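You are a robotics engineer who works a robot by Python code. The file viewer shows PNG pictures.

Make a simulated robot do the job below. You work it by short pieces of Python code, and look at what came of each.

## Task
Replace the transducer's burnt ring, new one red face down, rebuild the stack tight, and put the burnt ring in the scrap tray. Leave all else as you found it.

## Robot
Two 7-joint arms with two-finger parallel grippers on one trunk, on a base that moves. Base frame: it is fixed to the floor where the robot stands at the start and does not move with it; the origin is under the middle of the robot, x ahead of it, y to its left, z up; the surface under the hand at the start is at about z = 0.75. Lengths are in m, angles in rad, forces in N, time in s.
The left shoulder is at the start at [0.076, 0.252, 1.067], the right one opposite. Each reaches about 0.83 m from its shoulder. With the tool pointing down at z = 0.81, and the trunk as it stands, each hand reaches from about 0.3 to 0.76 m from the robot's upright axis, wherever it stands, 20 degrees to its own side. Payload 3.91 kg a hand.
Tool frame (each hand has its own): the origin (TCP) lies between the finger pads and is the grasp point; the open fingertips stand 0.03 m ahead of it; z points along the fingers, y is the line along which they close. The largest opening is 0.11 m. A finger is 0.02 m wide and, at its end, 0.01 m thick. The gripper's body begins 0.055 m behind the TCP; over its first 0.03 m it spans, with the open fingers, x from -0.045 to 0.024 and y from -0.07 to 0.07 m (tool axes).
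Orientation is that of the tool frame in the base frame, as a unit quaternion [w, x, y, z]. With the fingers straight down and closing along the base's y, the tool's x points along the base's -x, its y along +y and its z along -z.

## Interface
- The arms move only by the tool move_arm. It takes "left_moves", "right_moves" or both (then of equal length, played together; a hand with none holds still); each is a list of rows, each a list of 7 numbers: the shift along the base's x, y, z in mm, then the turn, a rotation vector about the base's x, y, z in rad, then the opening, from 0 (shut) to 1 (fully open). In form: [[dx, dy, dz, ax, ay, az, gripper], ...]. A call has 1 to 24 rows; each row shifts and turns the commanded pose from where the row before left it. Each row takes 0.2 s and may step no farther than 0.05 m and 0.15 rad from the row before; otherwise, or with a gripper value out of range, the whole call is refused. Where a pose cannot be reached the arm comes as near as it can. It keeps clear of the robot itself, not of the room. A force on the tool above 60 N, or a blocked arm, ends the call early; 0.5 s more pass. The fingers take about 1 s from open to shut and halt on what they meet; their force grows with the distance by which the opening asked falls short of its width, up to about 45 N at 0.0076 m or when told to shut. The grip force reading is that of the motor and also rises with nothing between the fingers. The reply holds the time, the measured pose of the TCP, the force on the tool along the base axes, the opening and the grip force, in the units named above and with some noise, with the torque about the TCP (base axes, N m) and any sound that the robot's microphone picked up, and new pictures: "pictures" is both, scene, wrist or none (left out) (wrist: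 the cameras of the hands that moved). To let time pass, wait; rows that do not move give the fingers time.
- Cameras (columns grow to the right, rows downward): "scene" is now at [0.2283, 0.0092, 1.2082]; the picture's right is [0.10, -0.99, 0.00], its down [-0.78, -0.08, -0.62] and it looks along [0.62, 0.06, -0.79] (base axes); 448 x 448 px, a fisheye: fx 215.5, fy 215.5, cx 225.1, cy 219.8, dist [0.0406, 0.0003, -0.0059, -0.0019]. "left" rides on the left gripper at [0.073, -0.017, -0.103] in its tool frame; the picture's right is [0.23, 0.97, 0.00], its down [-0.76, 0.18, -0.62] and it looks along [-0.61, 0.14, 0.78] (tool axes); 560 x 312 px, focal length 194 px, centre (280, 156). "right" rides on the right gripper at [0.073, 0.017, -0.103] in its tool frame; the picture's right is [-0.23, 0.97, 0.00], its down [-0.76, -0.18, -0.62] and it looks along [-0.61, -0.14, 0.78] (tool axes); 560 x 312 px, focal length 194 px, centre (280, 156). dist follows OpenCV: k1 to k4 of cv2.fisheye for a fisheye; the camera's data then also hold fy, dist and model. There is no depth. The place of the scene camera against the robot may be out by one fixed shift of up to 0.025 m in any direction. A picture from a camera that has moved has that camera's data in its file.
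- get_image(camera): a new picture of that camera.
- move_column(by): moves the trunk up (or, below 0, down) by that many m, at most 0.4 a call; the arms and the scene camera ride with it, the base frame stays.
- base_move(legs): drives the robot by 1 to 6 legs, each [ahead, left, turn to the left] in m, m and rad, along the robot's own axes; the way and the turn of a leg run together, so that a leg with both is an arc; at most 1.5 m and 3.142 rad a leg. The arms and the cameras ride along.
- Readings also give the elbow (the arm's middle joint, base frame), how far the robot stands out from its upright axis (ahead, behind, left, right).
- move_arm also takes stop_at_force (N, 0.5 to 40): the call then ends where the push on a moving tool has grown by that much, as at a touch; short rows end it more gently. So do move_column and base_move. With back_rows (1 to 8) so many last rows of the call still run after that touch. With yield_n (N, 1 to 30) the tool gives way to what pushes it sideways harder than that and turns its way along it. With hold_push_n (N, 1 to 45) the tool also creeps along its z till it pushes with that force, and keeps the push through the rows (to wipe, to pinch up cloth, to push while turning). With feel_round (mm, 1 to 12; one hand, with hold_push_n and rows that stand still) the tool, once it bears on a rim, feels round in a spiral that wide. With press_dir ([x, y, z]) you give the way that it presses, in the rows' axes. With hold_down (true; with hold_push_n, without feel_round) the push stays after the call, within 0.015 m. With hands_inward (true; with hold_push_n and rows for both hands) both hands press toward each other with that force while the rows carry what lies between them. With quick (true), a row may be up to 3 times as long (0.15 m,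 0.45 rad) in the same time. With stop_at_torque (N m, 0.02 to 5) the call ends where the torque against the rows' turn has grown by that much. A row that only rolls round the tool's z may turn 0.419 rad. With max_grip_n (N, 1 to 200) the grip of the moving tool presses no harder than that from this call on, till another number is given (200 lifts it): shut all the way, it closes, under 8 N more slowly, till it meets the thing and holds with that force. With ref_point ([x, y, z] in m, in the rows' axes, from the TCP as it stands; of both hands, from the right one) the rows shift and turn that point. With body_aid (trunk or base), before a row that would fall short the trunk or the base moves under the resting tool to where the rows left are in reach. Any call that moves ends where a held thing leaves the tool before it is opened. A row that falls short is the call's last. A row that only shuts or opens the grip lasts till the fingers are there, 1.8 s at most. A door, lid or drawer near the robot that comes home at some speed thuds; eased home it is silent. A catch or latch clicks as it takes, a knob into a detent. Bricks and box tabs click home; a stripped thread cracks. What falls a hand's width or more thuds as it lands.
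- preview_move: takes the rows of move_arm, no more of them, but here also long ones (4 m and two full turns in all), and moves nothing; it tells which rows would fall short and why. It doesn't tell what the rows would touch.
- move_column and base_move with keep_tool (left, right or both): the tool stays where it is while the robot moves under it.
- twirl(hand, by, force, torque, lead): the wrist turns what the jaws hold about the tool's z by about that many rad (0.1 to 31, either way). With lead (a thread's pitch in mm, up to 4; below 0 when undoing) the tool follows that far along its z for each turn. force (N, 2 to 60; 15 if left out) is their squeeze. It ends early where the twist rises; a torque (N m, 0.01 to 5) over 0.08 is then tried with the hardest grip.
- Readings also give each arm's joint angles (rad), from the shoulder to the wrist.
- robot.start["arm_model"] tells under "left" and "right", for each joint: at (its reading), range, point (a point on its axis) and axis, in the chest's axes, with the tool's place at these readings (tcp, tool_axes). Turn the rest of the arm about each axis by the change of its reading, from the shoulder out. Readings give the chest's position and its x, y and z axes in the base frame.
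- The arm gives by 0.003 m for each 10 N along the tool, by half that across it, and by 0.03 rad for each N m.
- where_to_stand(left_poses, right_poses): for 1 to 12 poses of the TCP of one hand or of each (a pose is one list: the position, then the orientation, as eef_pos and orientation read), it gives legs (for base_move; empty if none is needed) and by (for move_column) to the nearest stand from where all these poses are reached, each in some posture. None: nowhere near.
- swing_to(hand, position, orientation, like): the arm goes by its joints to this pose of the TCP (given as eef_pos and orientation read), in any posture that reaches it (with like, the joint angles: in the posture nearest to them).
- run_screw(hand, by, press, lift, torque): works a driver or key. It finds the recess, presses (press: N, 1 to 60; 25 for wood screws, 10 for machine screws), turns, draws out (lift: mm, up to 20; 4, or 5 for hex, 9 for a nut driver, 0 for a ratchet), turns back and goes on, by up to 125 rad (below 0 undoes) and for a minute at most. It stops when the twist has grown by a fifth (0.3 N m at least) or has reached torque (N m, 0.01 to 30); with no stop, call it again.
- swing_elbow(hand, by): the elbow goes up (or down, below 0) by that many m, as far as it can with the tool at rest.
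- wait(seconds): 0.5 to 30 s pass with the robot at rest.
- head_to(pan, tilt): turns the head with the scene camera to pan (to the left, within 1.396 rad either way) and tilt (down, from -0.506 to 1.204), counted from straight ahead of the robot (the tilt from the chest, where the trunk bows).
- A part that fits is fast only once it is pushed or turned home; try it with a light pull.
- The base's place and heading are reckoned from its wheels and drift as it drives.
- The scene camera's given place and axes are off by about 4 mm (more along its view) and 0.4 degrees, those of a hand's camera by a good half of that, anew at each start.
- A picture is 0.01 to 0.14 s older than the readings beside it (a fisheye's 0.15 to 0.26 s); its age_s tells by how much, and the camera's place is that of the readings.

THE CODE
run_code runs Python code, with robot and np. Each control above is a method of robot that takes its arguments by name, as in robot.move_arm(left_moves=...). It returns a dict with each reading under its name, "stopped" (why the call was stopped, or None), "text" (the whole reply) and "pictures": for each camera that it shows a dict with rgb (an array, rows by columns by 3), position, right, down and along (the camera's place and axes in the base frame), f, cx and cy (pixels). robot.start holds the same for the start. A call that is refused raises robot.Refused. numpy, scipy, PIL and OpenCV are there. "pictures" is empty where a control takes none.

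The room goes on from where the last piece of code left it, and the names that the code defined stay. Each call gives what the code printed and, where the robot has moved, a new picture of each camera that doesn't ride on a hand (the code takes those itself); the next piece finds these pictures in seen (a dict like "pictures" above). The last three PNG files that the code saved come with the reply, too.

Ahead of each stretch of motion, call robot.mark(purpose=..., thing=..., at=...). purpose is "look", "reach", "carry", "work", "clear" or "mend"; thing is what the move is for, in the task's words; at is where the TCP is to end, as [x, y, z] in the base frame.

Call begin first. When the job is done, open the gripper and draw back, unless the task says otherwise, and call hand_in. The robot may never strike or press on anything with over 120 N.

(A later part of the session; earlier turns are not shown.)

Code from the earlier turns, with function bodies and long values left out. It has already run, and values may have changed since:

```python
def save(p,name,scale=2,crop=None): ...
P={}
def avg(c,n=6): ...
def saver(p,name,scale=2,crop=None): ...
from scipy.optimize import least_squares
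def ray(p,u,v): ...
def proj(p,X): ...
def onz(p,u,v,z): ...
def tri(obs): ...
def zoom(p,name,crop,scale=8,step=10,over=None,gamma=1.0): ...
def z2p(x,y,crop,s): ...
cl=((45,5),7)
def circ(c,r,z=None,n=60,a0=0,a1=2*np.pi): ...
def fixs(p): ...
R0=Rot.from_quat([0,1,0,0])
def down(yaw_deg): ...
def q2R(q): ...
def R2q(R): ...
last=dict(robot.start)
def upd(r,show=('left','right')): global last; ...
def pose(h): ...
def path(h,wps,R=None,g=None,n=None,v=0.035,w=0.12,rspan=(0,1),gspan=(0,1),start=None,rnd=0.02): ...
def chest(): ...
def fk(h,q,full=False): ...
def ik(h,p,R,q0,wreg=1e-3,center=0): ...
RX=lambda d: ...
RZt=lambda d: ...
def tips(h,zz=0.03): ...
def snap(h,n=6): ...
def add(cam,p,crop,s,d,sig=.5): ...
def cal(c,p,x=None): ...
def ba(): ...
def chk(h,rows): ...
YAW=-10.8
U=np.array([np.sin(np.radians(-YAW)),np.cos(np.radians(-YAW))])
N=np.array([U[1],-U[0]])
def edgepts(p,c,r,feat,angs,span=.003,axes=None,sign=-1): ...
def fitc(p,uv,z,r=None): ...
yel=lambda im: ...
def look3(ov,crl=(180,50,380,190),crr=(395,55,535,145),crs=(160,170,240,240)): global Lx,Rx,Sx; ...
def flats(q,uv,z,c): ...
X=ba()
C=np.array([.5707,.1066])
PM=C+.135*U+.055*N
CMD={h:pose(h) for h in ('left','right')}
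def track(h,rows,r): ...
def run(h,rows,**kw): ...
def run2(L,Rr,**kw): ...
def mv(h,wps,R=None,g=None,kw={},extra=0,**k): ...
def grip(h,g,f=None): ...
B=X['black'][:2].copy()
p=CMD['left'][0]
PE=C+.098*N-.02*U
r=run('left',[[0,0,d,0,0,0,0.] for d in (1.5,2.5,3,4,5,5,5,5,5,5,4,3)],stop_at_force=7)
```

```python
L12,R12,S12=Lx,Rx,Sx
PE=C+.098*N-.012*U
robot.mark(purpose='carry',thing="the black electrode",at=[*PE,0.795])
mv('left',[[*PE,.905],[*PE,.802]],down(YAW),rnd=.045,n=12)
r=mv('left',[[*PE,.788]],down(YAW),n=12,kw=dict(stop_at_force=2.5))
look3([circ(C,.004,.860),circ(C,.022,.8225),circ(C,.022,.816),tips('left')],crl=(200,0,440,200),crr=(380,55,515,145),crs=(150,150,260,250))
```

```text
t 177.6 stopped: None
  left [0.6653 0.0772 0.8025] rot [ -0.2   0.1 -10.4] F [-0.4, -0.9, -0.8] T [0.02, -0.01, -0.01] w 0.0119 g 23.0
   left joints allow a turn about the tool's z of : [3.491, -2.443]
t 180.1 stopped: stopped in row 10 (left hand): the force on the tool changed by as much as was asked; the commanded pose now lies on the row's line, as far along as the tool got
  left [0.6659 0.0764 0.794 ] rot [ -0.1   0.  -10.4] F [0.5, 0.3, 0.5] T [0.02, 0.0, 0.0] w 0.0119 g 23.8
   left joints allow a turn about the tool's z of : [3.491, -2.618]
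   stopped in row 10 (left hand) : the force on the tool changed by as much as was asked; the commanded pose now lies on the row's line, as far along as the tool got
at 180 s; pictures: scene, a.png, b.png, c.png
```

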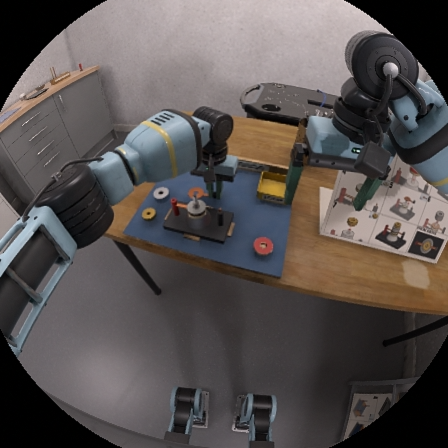

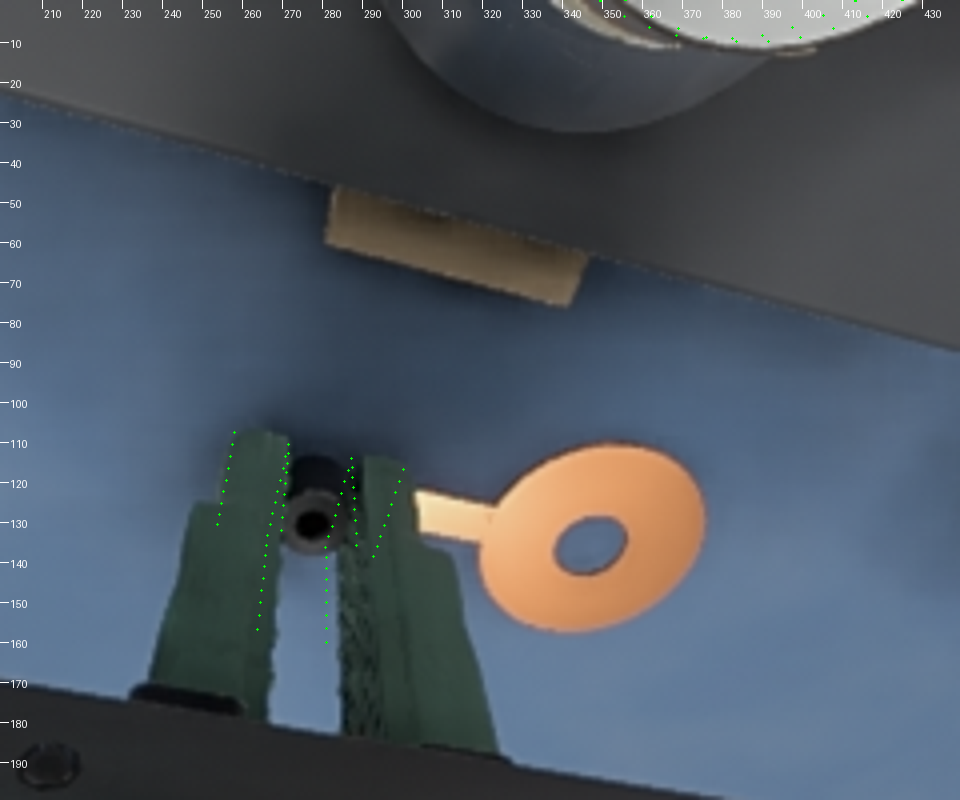

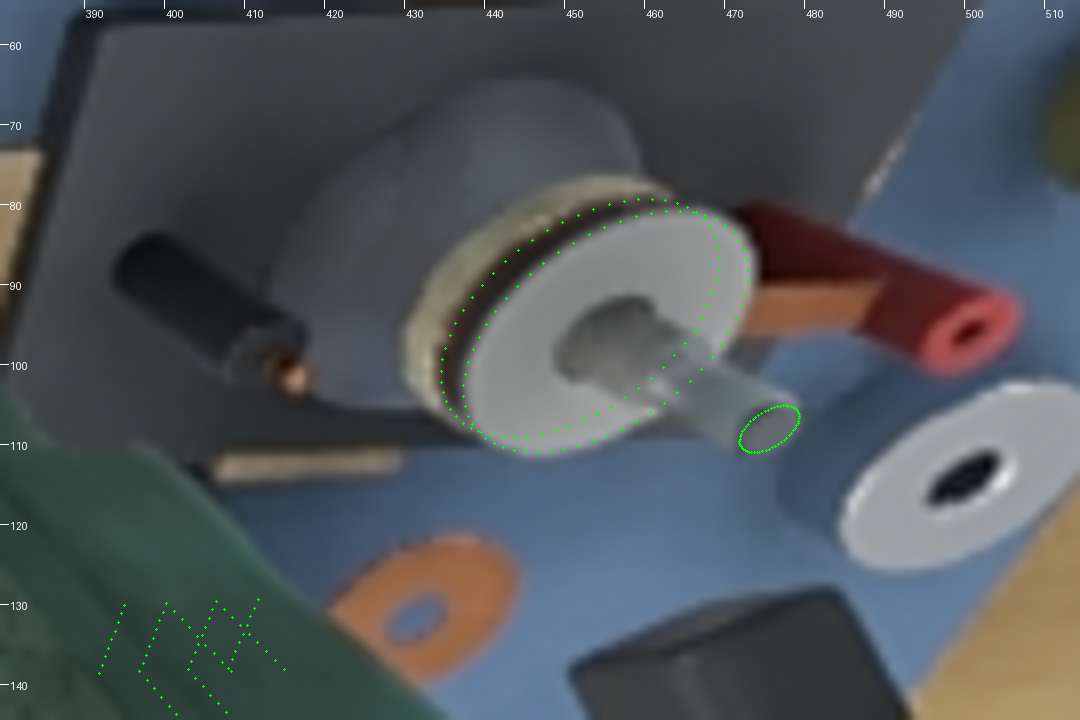

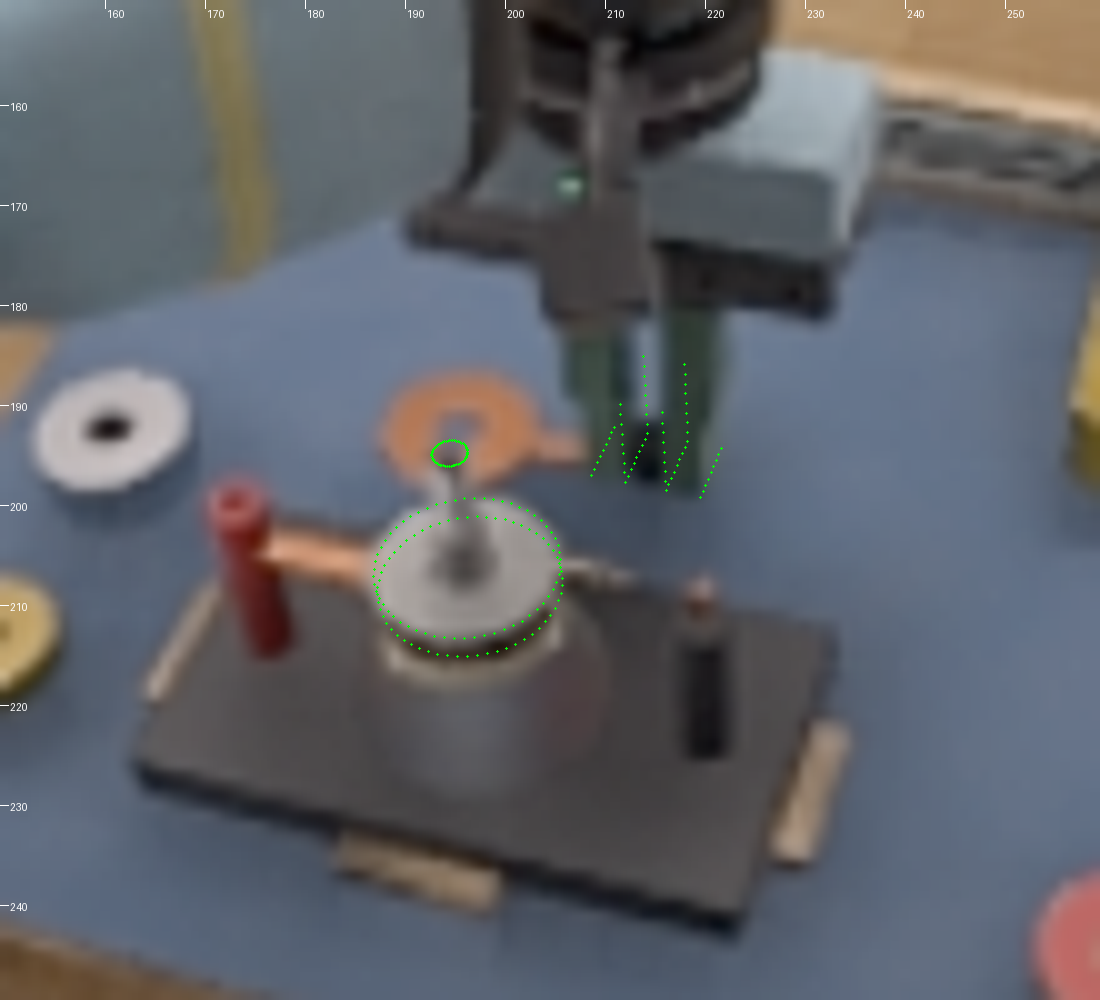

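```python
ELPOSE=pose('left');L13,R13=Lx,Rx
qR=cal('right',P['right']);qS=cal('scene',P['scene']);qL=cal('left',P['left'])
print('sheet bottom',onz(qR,622/2.5,300/2.5,.758),onz(qR,93/2.5,316/2.5,.758))
print('digit 6',tri([(qR,181/2.5,543/2.5),(qS,310+943/8,140+482/8)]))
print('digit 7',tri([(qR,598/2.5,405/2.5),(qS,310+190/8,140+525/8)]))
for xy in ((92,668),(437,765),(450,975),(150,888)): print('tray rim',onz(qL,*z2p(*xy,*cl),.787))
H=np.array([.47,.05,.98])
RH_R=RX(90)*R0; RH_L=RX(-90)*R0*RZt(-90)
print(RH_L.as_matrix().round(2),RH_R.as_matrix().round(2))
for h,p,R in (('right',H-[0,.025,0],RH_R),('left',H+[0,.027,0],RH_L),('left',H+[0,.09,0],RH_L)):
    q,e,m=ik(h,p,R,np.array(last[h+'_joint angles']),center=.003);print(h,q.round(2),e,m,fk(h,q,True)[2][[3,5]].round(3))
RG=X['ring'].copy()
p=CMD['left'][0]
Lr=path('left',[[p[0],p[1],.97],H+[0,.10,0]],RH_L,.58,start=CMD['left'],rspan=(.22,1),gspan=(.2,.6),n=24,rnd=.07)
print(np.abs(np.linalg.norm(np.array(Lr)[:,3:6],axis=1)).max())
print(robot.preview_move(left_moves=Lr)['text'])
```

```text
sheet bottom [ 0.56935405 -0.20935838  0.758     ] [ 0.48694711 -0.61659508  0.758     ]
digit 6 (array([ 0.6089049 , -0.52328512,  0.89509084]), [1.3, 1.3])
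digit 7 (array([ 0.61472482, -0.23623279,  0.82172576]), [1.2, 1.2])
tray rim [ 0.6583749  -0.13224278  0.787     ]
tray rim [ 0.66955428 -0.03756786  0.787     ]
tray rim [ 0.76070723 -0.05872041  0.787     ]
tray rim [ 0.74454388 -0.14945414  0.787     ]
[[-0. -1.  0.]
 [-0.  0. -1.]
 [ 1. -0. -0.]] [[-1.  0.  0.]
 [ 0.  0.  1.]
 [ 0.  1. -0.]]
right [ 1.16  0.31 -0.55  1.94 -1.45  0.96 -2.3 ] 5.1755358135620886e-06 0.5709259307070498 [[ 0.278 -0.338  0.811]
 [ 0.47  -0.165  0.98 ]]
left [ 1.09  0.54 -0.4   1.98  1.98 -1.04  2.28] 4.2700225077589854e-05 0.5346049961178345 [[0.247 0.413 0.825]
 [0.47  0.267 0.98 ]]
left [ 1.03  0.66 -0.29  1.95  2.14 -1.12  2.18] 7.523061300204526e-06 0.5635645059088004 [[0.224 0.45  0.838]
 [0.47  0.33  0.98 ]]
0.1526361745910822
every row is in reach
at 180 s; pictures: scene
```

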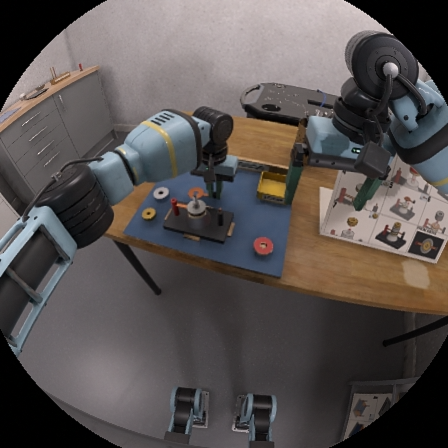

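```python
H=np.array([.47,.05,1.0])
robot.mark(purpose='clear',thing="the black electrode",at=[*PE,0.86])
grip('left',.22)
p=CMD['left'][0]
Lr=path('left',[[p[0],p[1]+.004,.98],H+[0,.10,0]],RH_L,.58,start=CMD['left'],rspan=(.19,1),gspan=(.2,.6),n=24,rnd=.07)
Rr=path('right',[[*RG[:2],.828]],down(0),.58,start=CMD['right'],n=24)
robot.mark(purpose='reach',thing="the new ring",at=[*RG[:2],0.798])
r=run2(Lr,Rr)
look3([circ(RG,.022),circ(RG,.022,RG[2]-.0065),circ(C,.022,.822),circ(C,.004,.86),tips('right')],crl=(0,0,560,312),crr=(220,50,520,220),crs=None)
print(last['left_joint angles'],last['left_elbow'])
```

```text
t 180.6 stopped: None
  left [0.6659 0.0763 0.794 ] rot [ -0.1   0.  -10.4] F [0.2, -0.1, 1.4] T [-0.03, 0.0, 0.0] w 0.0241 g 0.0
   left_mean force : [-0.05, 0.29, -0.06]
   right_mean force : [0.08, -0.16, -0.29]
   left joints allow a turn about the tool's z of : [3.491, -2.618]
Traceback (most recent call last):
  File "code29", line 9, in <module>
    r=run2(Lr,Rr)
  File "code23", line 14, in run2
    if 'fall short:' in pv['text']: raise RuntimeError(pv['text'])
                                    ^^^^^^^^^^^^^^^^^^^^^^^^^^^^^^
RuntimeError: left hand would fall short: row 10 (row 10: the arm is stretched; short by 0.013 m and 0.105 rad; another posture of the arm reaches the last pose; with body_aid the robot looks for a place from which the rows are in reach)
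at 181 s; pictures: scene
```

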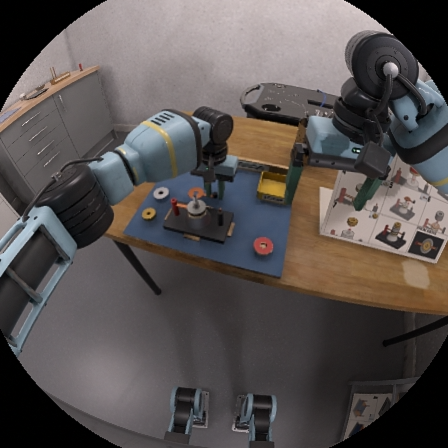

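```python
def setrot(rows,Rs,Rfun,span=(0,1)):
    n=len(rows);t=np.linspace(0,1,n+1);f=np.clip((t-span[0])/(span[1]-span[0]),0,1);f=.75*f+.25*(3*f**2-2*f**3)
    Rl=[Rs]+[Rfun(x) for x in f[1:]]
    for i in range(n): rows[i][3:6]=list(map(float,(Rl[i+1]*Rl[i].inv()).as_rotvec()))
    return rows
def mx(rows): a=np.array(rows);return np.linalg.norm(a[:,:3],axis=1).max().round(1),np.linalg.norm(a[:,3:6],axis=1).max().round(3)
p=CMD['left'][0]
Lr=path('left',[[p[0],p[1]+.002,.94],H+[0,.10,0]],None,.58,start=CMD['left'],gspan=(.2,.6),n=24,rnd=.06)
fL=lambda f:RX(-90*f)*down(-10.5+100.5*f)
print((fL(1)*RH_L.inv()).magnitude())
Lr=setrot(Lr,CMD['left'][1],fL,(.24,1));print(mx(Lr))
robot.mark(purpose='reach',thing="the new ring",at=[*RG[:2],0.798])
r=run2(Lr,Rr)
look3([circ(RG,.022),circ(RG,.022,RG[2]-.0065),circ(C,.022,.822),circ(C,.004,.86),tips('right')],crl=(0,0,560,312),crr=(220,50,520,220),crs=None)
print(last['left_joint angles'],last['left_elbow'])
```

```text
0.0
(np.float64(18.8), np.float64(0.145))
t 186.0 stopped: None
  left [0.4709 0.1506 0.9985] rot [-69.1  69.4  69.1] F [-0.1, -0.3, 0.3] T [0.0, 0.02, 0.03] w 0.0639 g 0.0
  right [ 0.5106 -0.0558  0.8283] rot [0.  0.1 0.2] F [-0.6, 0.0, -0.4] T [0.03, 0.05, -0.01] w 0.0631 g 0.0
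   left joints allow a turn about the tool's z of : [5.411, -1.222]
   right joints allow a turn about the tool's z of : [4.887, -1.047]
[1.166, 0.871, -0.496, 1.953, 2.384, -0.967, 2.051] [0.228, 0.4973, 0.8948]
at 186 s; pictures: scene, a.png, b.png
```

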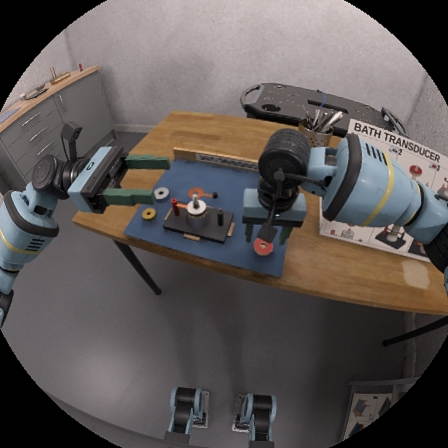

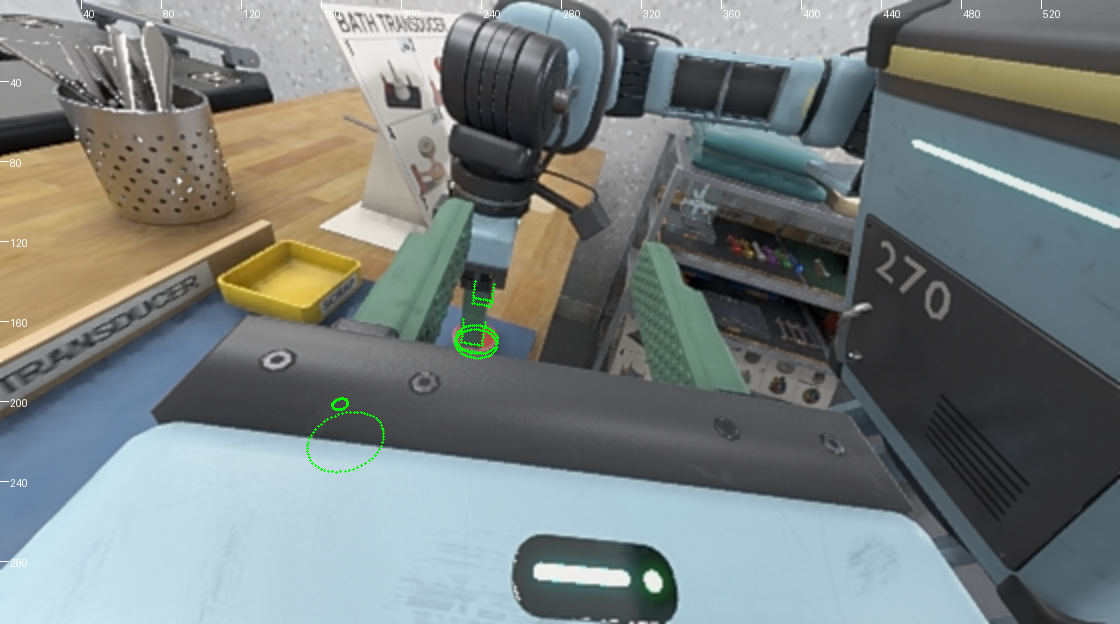

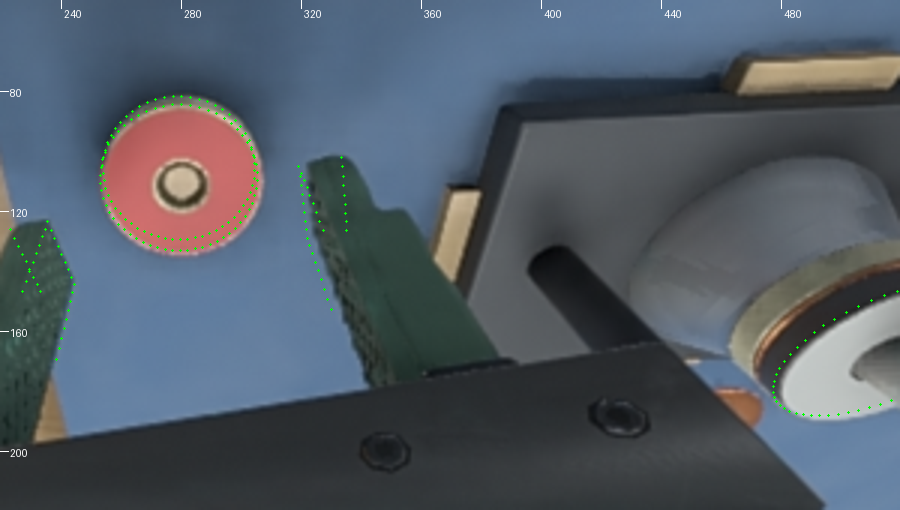

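```python
L14,R14,S14=Lx,Rx,Sx
def fit3(p,uv,c0,r,n=(0,0,1.)):
    n=np.array(n,float);rays=[ray(p,u,v) for u,v in uv];o=rays[0][0];D=np.array([d for _,d in rays])
    def f(c): Y=o+D*(((c-o)@n)/(D@n))[:,None]; return (np.linalg.norm(Y-c,axis=1)-r)*1000
    s=least_squares(f,c0,loss='soft_l1',f_scale=.2,x_scale=1e-3);return s.x.round(5),round(float(np.median(np.abs(s.fun))),2)
q=cal('right',R14);red=lambda im:im[...,0]
uv=edgepts(q,RG,.0225,red,np.r_[-100:100:4]);print(fit3(q,uv,RG,.022),fitc(q,uv,RG[2]))
for nm,c,p in (('R14','right',R14),('R0','right',P['right']),('L0','left',P['left']),('S0','scene',P['scene'])):
    q=cal(c,p);uv=edgepts(q,RG,.021,lambda im:im[...,0]-im[...,1],np.r_[0:360:5],span=.005);print(nm,fit3(q,uv,RG,.0208),fitc(q,uv,RG[2]),fitc(q,uv,RG[2]+.002))
zoom(cal('right',R14),'a.png',(225,65,345,155),10)
zoom(cal('right',R14),'b.png',(360,50,560,200),6)
zoom(cal('scene',S14),'c.png',(310,110,448,270),7,gamma=.8)
```

```text
(array([ 0.50726, -0.05416,  0.78146]), 0.08) (array([ 0.50963, -0.0547 ,  0.02275]), 0.09)
R14 (array([ 0.45849, -0.03443,  0.92802]), 0.0) (array([ 0.50961, -0.05479,  0.02222]), 0.05) (array([ 0.50867, -0.05457,  0.02192]), 0.05)
R0 (array([ 0.50275, -0.05916,  0.79791]), 0.06) (array([ 0.50963, -0.05533,  0.02233]), 0.07) (array([ 0.50898, -0.05569,  0.02219]), 0.07)
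L0 (array([ 0.50186, -0.03488,  0.80101]), 0.1) (array([ 0.50941, -0.05595,  0.0221 ]), 0.11) (array([ 0.5088 , -0.05423,  0.022  ]), 0.11)
S0 (array([ 0.4897 , -0.05089,  0.80663]), 0.09) (array([ 0.50857, -0.0552 ,  0.02239]), 0.1) (array([ 0.50732, -0.05492,  0.02229]), 0.1)
at 186 s; pictures: a.png, b.png, c.png
```

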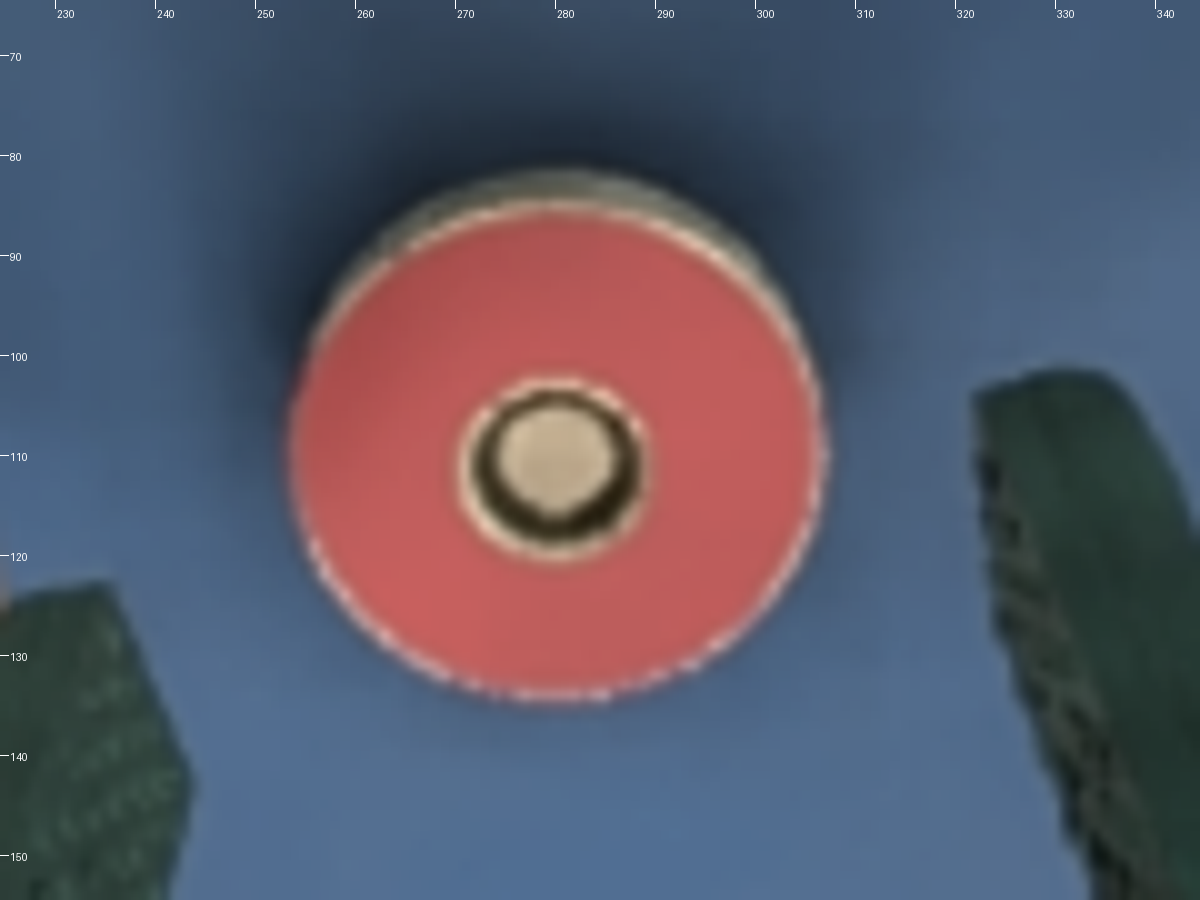

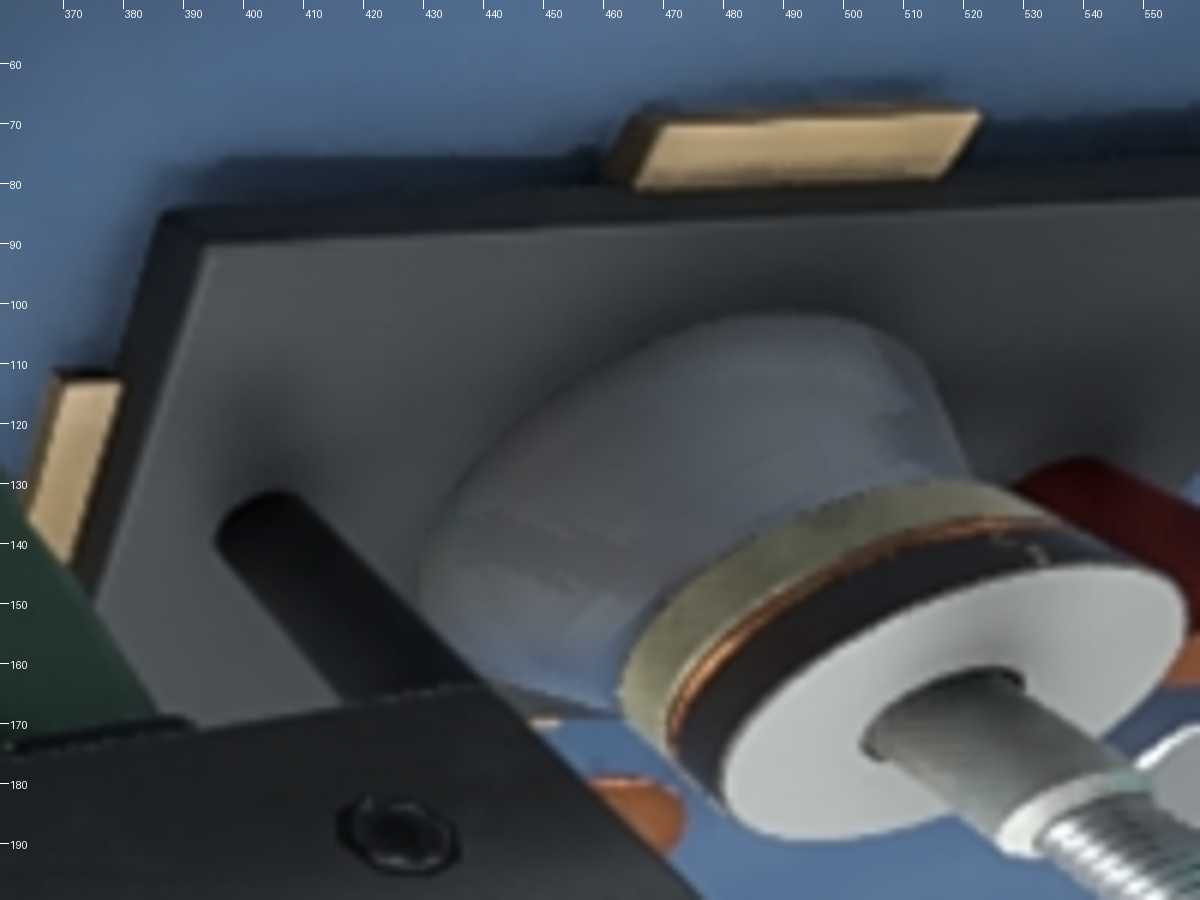

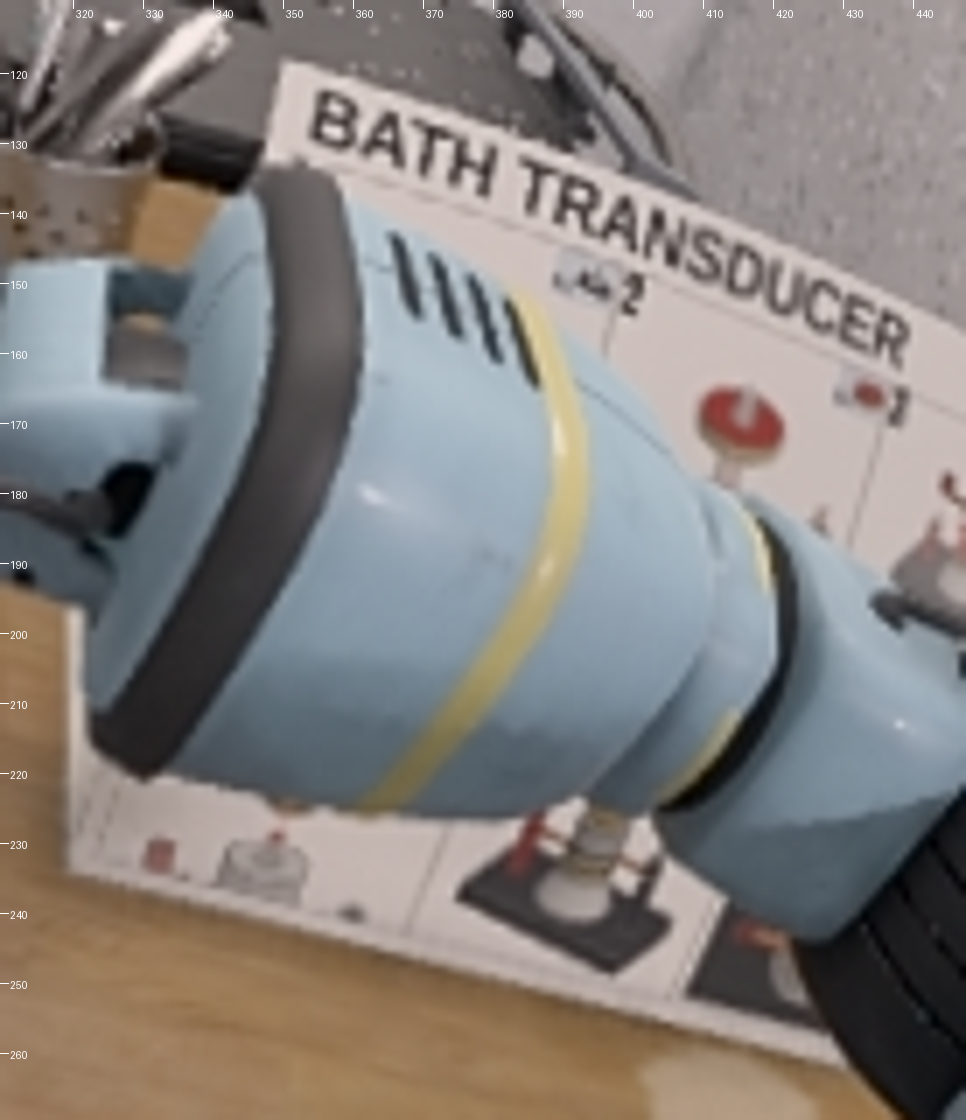

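```python
RG=np.array([.509,-.0547,.7775])
robot.mark(purpose='reach',thing="the new ring",at=[*RG[:2],0.7985])
CMD['right']=pose('right')
r=mv('right',[[*RG[:2],.7985]],down(0),.52,n=4)
grip('right',0,18)
R15=snap('right');q=cal('right',R15)
uv=edgepts(q,RG,.022,lambda im:im[...,0]-im[...,1],np.r_[-60:60:4,120:240:4],span=.004);c,_=fit3(q,uv,RG,.0221);print(c,_)
p,R=pose('right');print('in tool',R.inv().apply(c-p))
zoom(q,'a.png',(225,75,345,175),9,over=[tips('right'),circ(c,.0221)])
```

```text
t 187.1 stopped: None
  right [ 0.5074 -0.0529  0.7992] rot [ 0.  -0.1 -0.2] F [0.4, 0.6, 0.1] T [0.02, 0.01, -0.02] w 0.0568 g 0.0
   right joints allow a turn about the tool's z of : [5.061, -1.047]
t 188.3 stopped: None
  right [ 0.5072 -0.0533  0.7986] rot [ 0.  -0.1 -0.2] F [0.7, 0.8, -0.2] T [0.02, -0.04, -0.02] w 0.0442 g 14.5
   left_mean force : [0.24, -0.37, 0.16]
   right_mean force : [-0.05, -0.09, 0.11]
   right joints allow a turn about the tool's z of : [5.061, -1.047]
[ 0.50939 -0.05328  0.77578] 0.04
in tool [-2.14425833e-03  2.86685167e-05  2.28243343e-02]
at 188 s; pictures: scene, a.png
```

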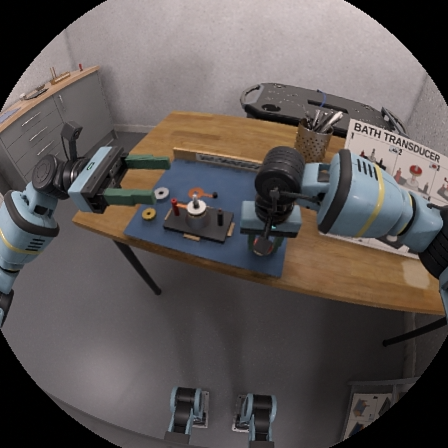

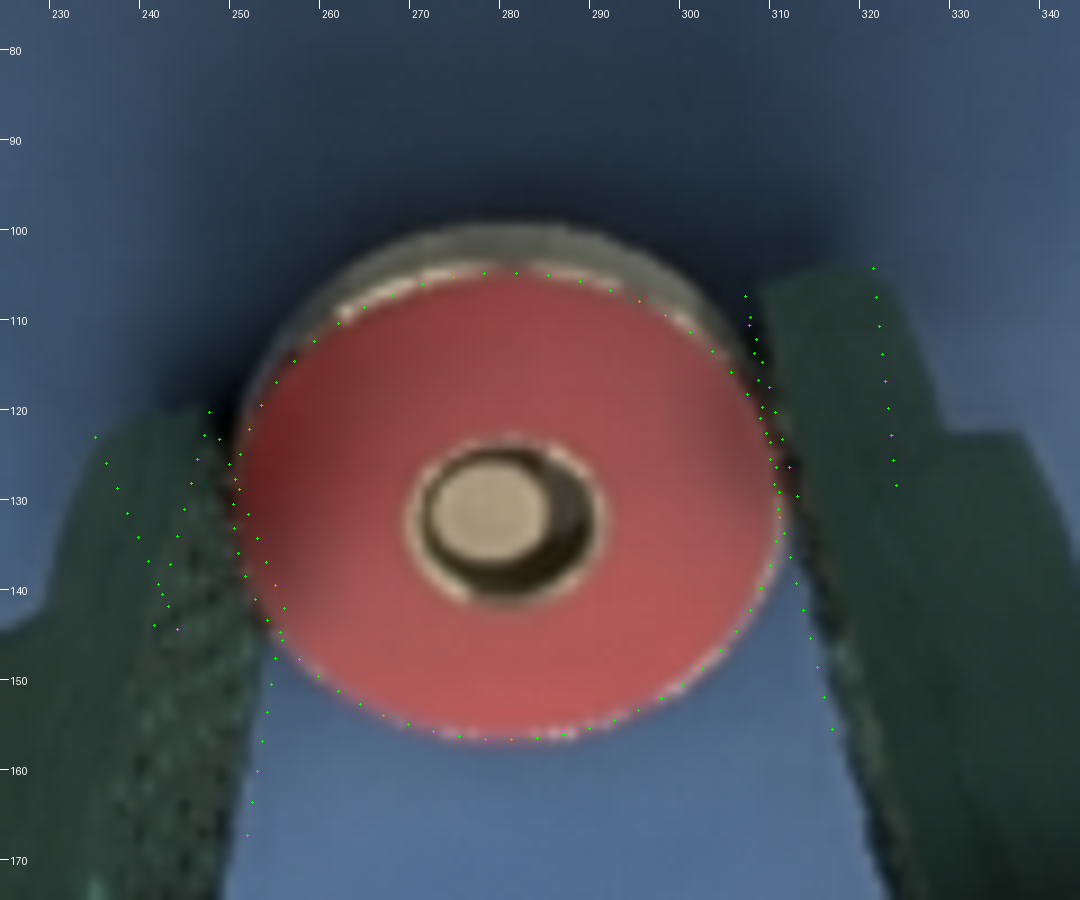

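```python
TR=H-[.002,.026,0]
robot.mark(purpose='carry',thing="the new ring",at=list(TR))
p=CMD['right'][0]
rows=path('right',[[p[0],p[1]-.004,.90],TR],None,start=CMD['right'],n=20,rnd=.05)
rows=setrot(rows,CMD['right'][1],lambda f:RX(90*f)*R0,(.3,1));print(mx(rows))
r=run('right',chk('right',rows))
p,R=pose('right');c=p+R.apply([-.002,0,.0225]);ax=R.as_matrix()
def circ3(c,r,R,n=60):
    a=np.linspace(0,2*np.pi,n);M=R.as_matrix();return np.array(c)+r*np.outer(np.cos(a),M[:,0])+r*np.outer(np.sin(a),M[:,1])
look3([circ3(c,.0225,R),circ3(c+.007*ax[:,2],.0225,R),tips('right'),tips('left')],crl=(200,40,360,170),crr=(200,40,360,170),crs=(100,120,260,240))
```

```text
(np.float64(15.0), np.float64(0.126))
t 192.7 stopped: None
  right [0.4684 0.0227 1.0006] rot [90.2  0.  -0.3] F [0.1, -0.5, -1.0] T [0.02, -0.01, -0.01] w 0.0442 g 14.8
   right joints allow a turn about the tool's z of : [6.283, -0.698]
at 193 s; pictures: scene, a.png, b.png, c.png
```

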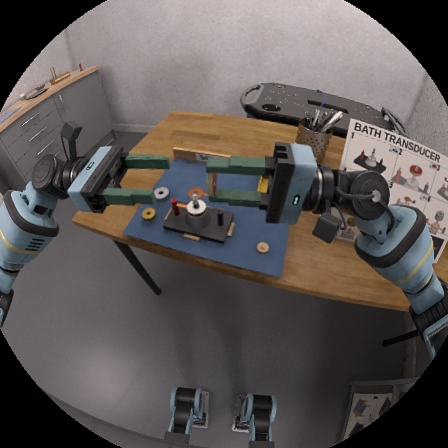

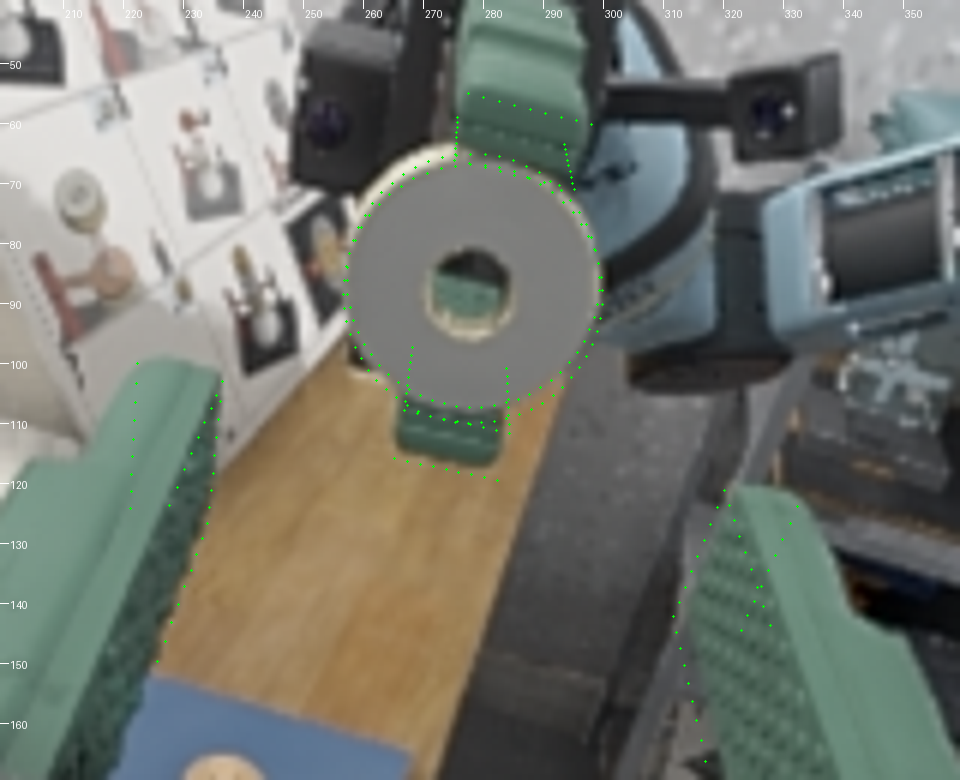

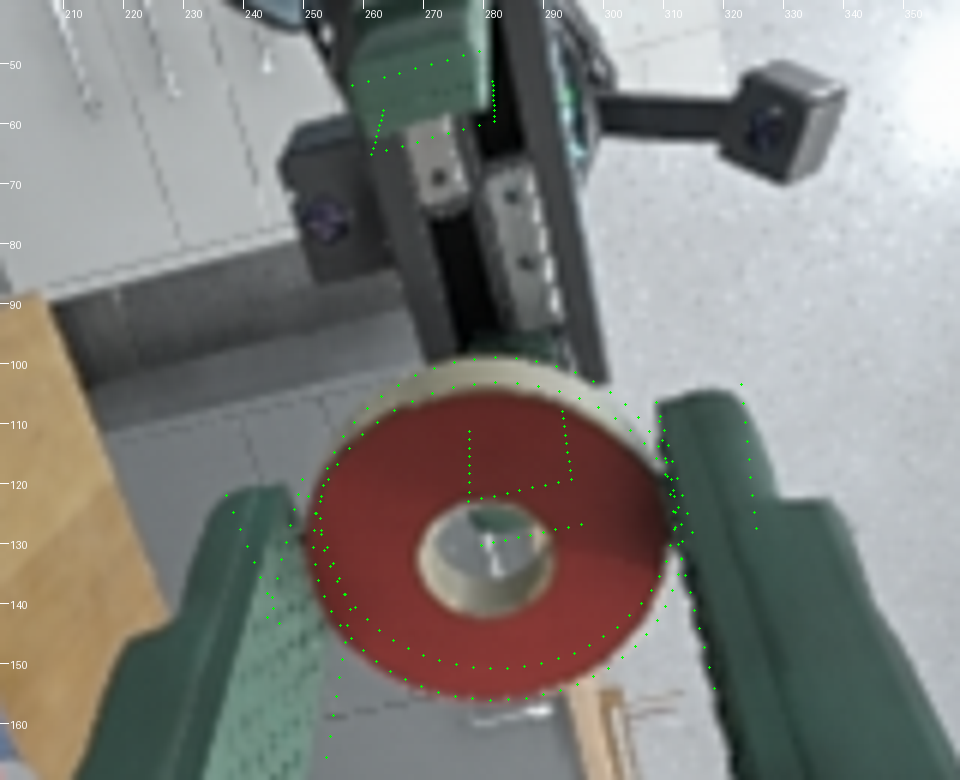

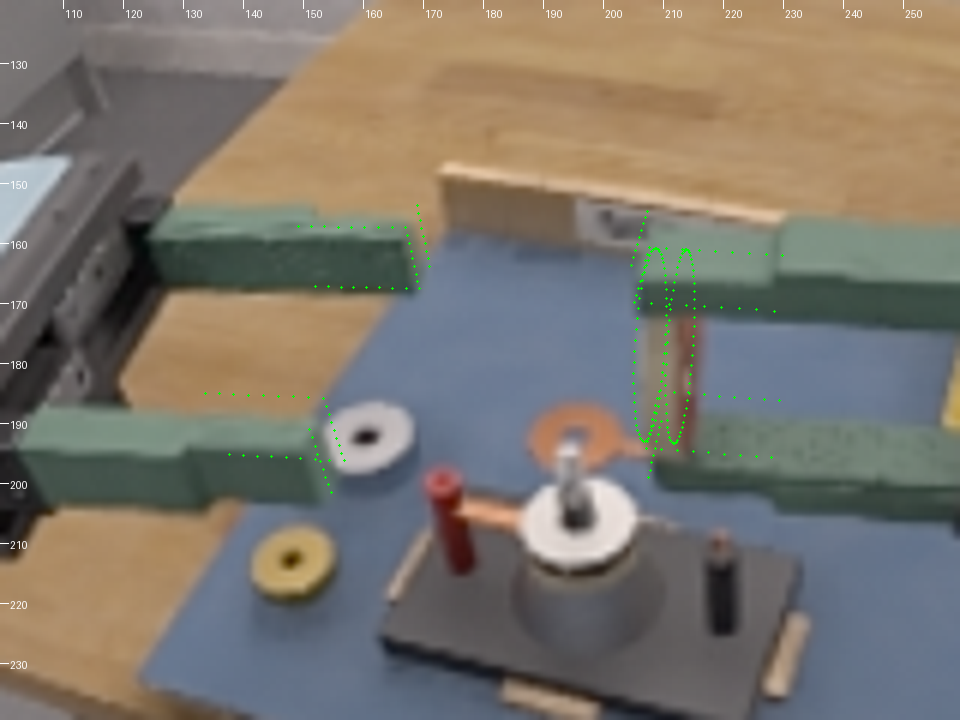

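```python
L16,R16,S16=Lx,Rx,Sx
q=cal('left',L16);o,d=ray(q,*z2p(470,295,(200,40),6));yg=c[1]+.007
hc=o+d*(yg-o[1])/d[1];print(hc,c)
TL=np.array([(hc[0]+c[0])/2,c[1]+.0295,(hc[2]+c[2])/2])
robot.mark(purpose='reach',thing="the new ring",at=list(TL))
r=mv('left',[TL],RH_L,.52,n=7)
look3(None,crl=(220,70,340,170),crr=(220,70,340,170),crs=(180,150,240,210))
```

```text
[0.47130934 0.05219417 1.00190157] [0.47046372 0.04519417 1.00065789]
t 194.5 stopped: None
  left [0.4692 0.074  1.0016] rot [-69.6  69.1  69.3] F [-0.1, 0.4, -0.2] T [-0.01, -0.02, -0.01] w 0.057 g 0.1
   left joints allow a turn about the tool's z of : [5.411, -1.222]
at 195 s; pictures: scene, a.png, b.png, c.png
```

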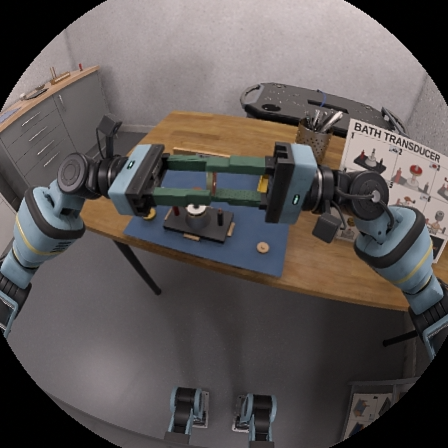

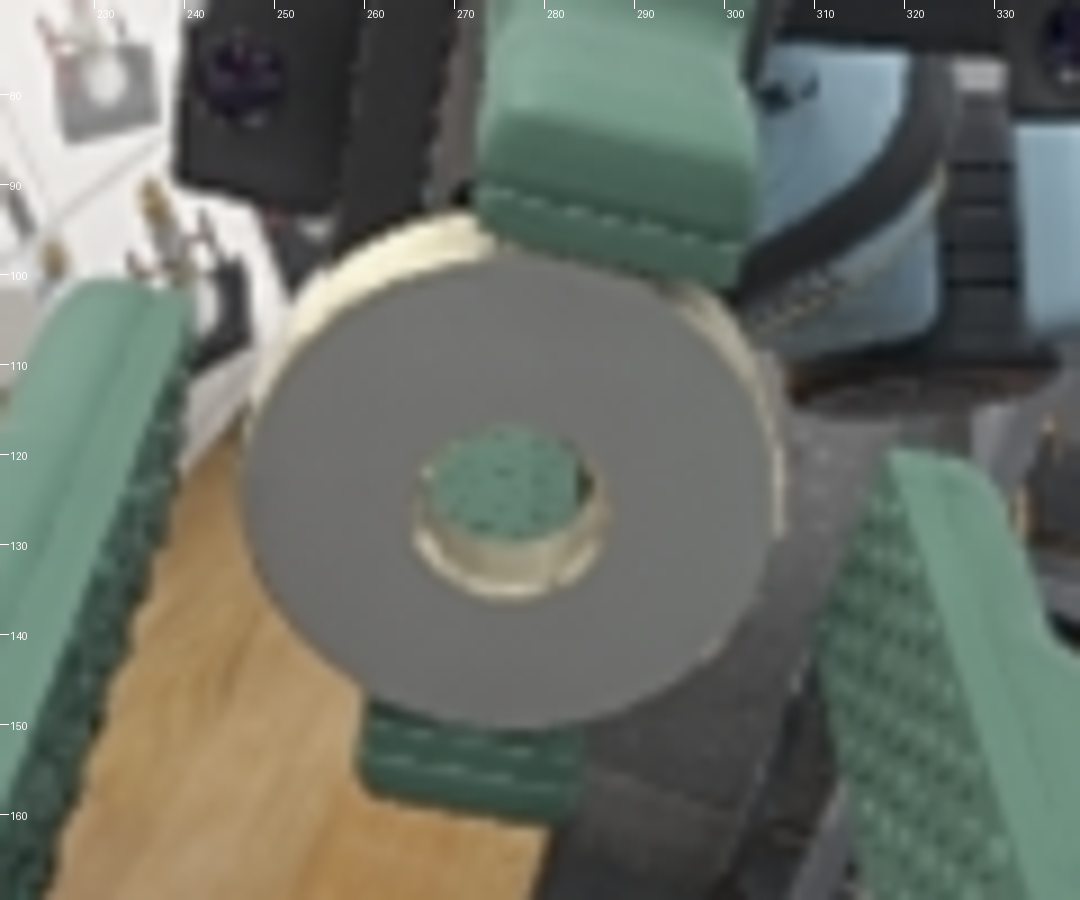

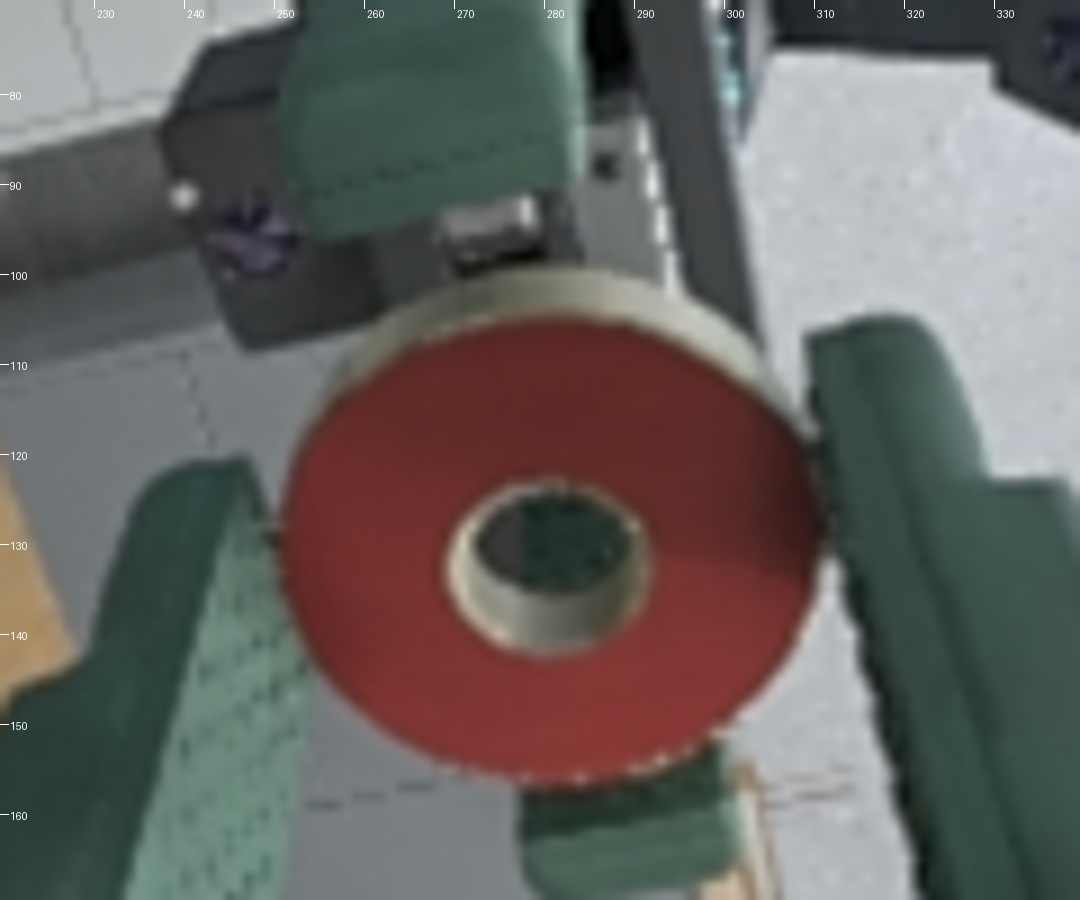

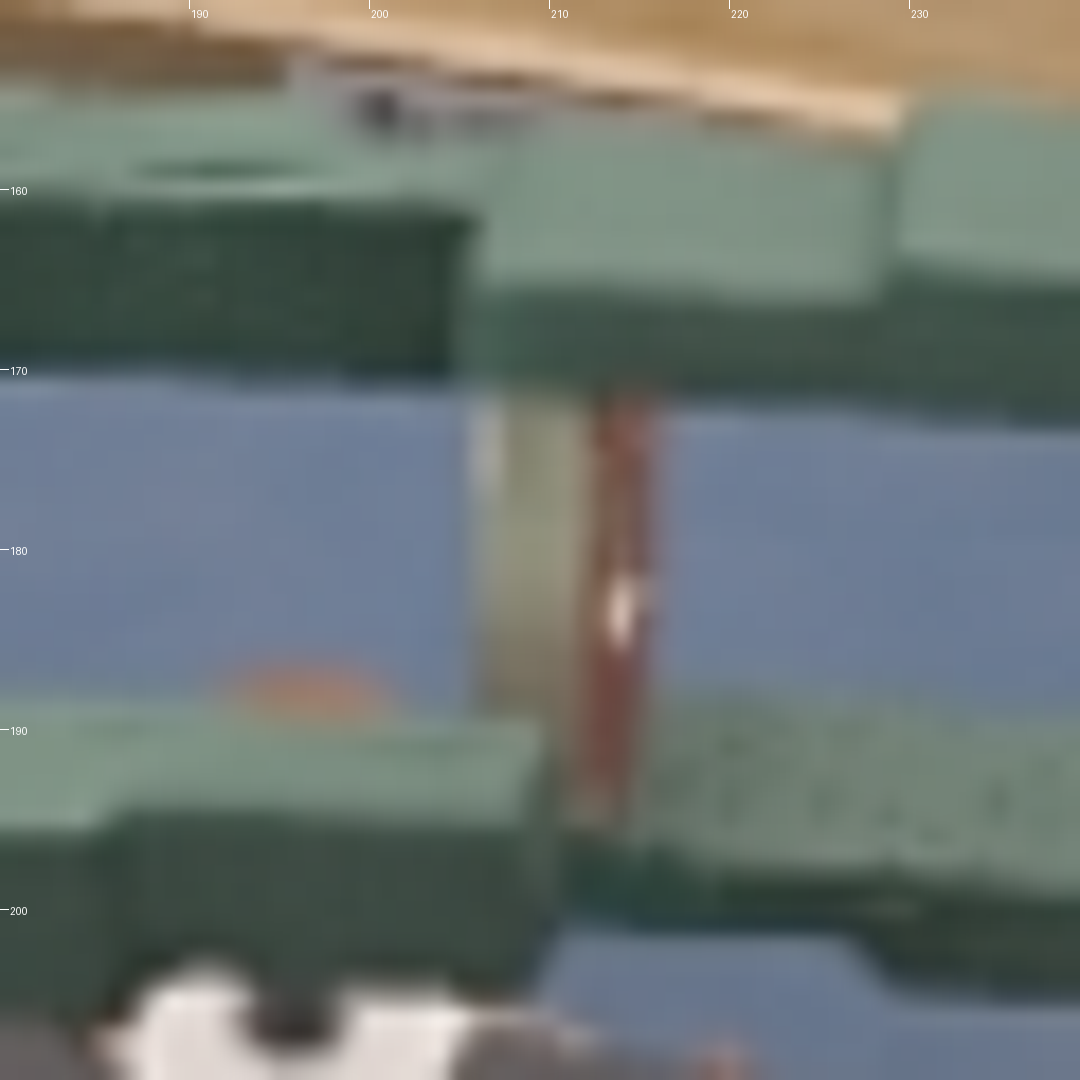

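```python
robot.mark(purpose='reach',thing="the new ring",at=list(TL))
run('left',[[.8,0,0,0,0,0,.45]])
grip('left',0,20)
L17=snap('left')
assert .042<last['left_gripper_width']<.046
robot.mark(purpose='clear',thing="the new ring",at=[.468,-.01,1.0])
grip('right',.54)
L17b=snap('left')
WL=np.array([.55,.31,.95])
pl=CMD['left'][0];pr=CMD['right'][0]
Lr=path('left',[pl+[0,.12,0],WL],None,start=CMD['left'],n=20,rnd=.06)
Lr=setrot(Lr,CMD['left'][1],lambda f:fL(1-f),(.1,1))+[[0,0,0,0,0,0,0.]]*4
Rr=path('right',[[C[0]-.005,C[1]-.01,.97],[*C,.895]],None,.52,start=CMD['right'],n=20,rnd=.04)
Rr=[[0,0,0,0,0,0,.54]]*4+setrot(Rr,CMD['right'][1],lambda f:RX(90*(1-f))*down(YAW*f),(0,.75))
print(mx(Lr),mx(Rr));print(robot.preview_move(left_moves=Lr,right_moves=Rr)['text'])
zoom(cal('left',L17),'a.png',(220,70,340,170),8);zoom(cal('left',L17b),'b.png',(220,70,340,170),8)
```

```text
t 195.1 stopped: None
  left [0.4702 0.0741 1.0001] rot [-69.5  69.1  69.3] F [1.2, -0.4, 0.2] T [0.02, -0.01, 0.01] w 0.0519 g 0.0
   left joints allow a turn about the tool's z of : [5.411, -1.222]
t 195.9 stopped: None
  left [0.4703 0.0741 1.0001] rot [-69.5  69.1  69.3] F [0.2, -0.6, 0.8] T [-0.01, 0.03, 0.01] w 0.0444 g 16.9
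   left_mean force : [0.1, 0.23, 0.18]
   right_mean force : [-0.18, -0.06, -0.72]
   left joints allow a turn about the tool's z of : [5.411, -1.222]
t 196.5 stopped: None
  right [0.4687 0.0219 1.0007] rot [89.9 -0.1 -0.1] F [0.7, 0.0, 0.4] T [-0.01, -0.01, -0.01] w 0.0595 g 0.0
   left_mean force : [-0.39, -0.02, -0.2]
   right_mean force : [-0.13, 0.22, -0.26]
   right joints allow a turn about the tool's z of : [6.283, -0.698]
(np.float64(17.2), np.float64(0.147)) (np.float64(12.5), np.float64(0.119))
every row is in reach
at 197 s; pictures: scene, a.png, b.png
```

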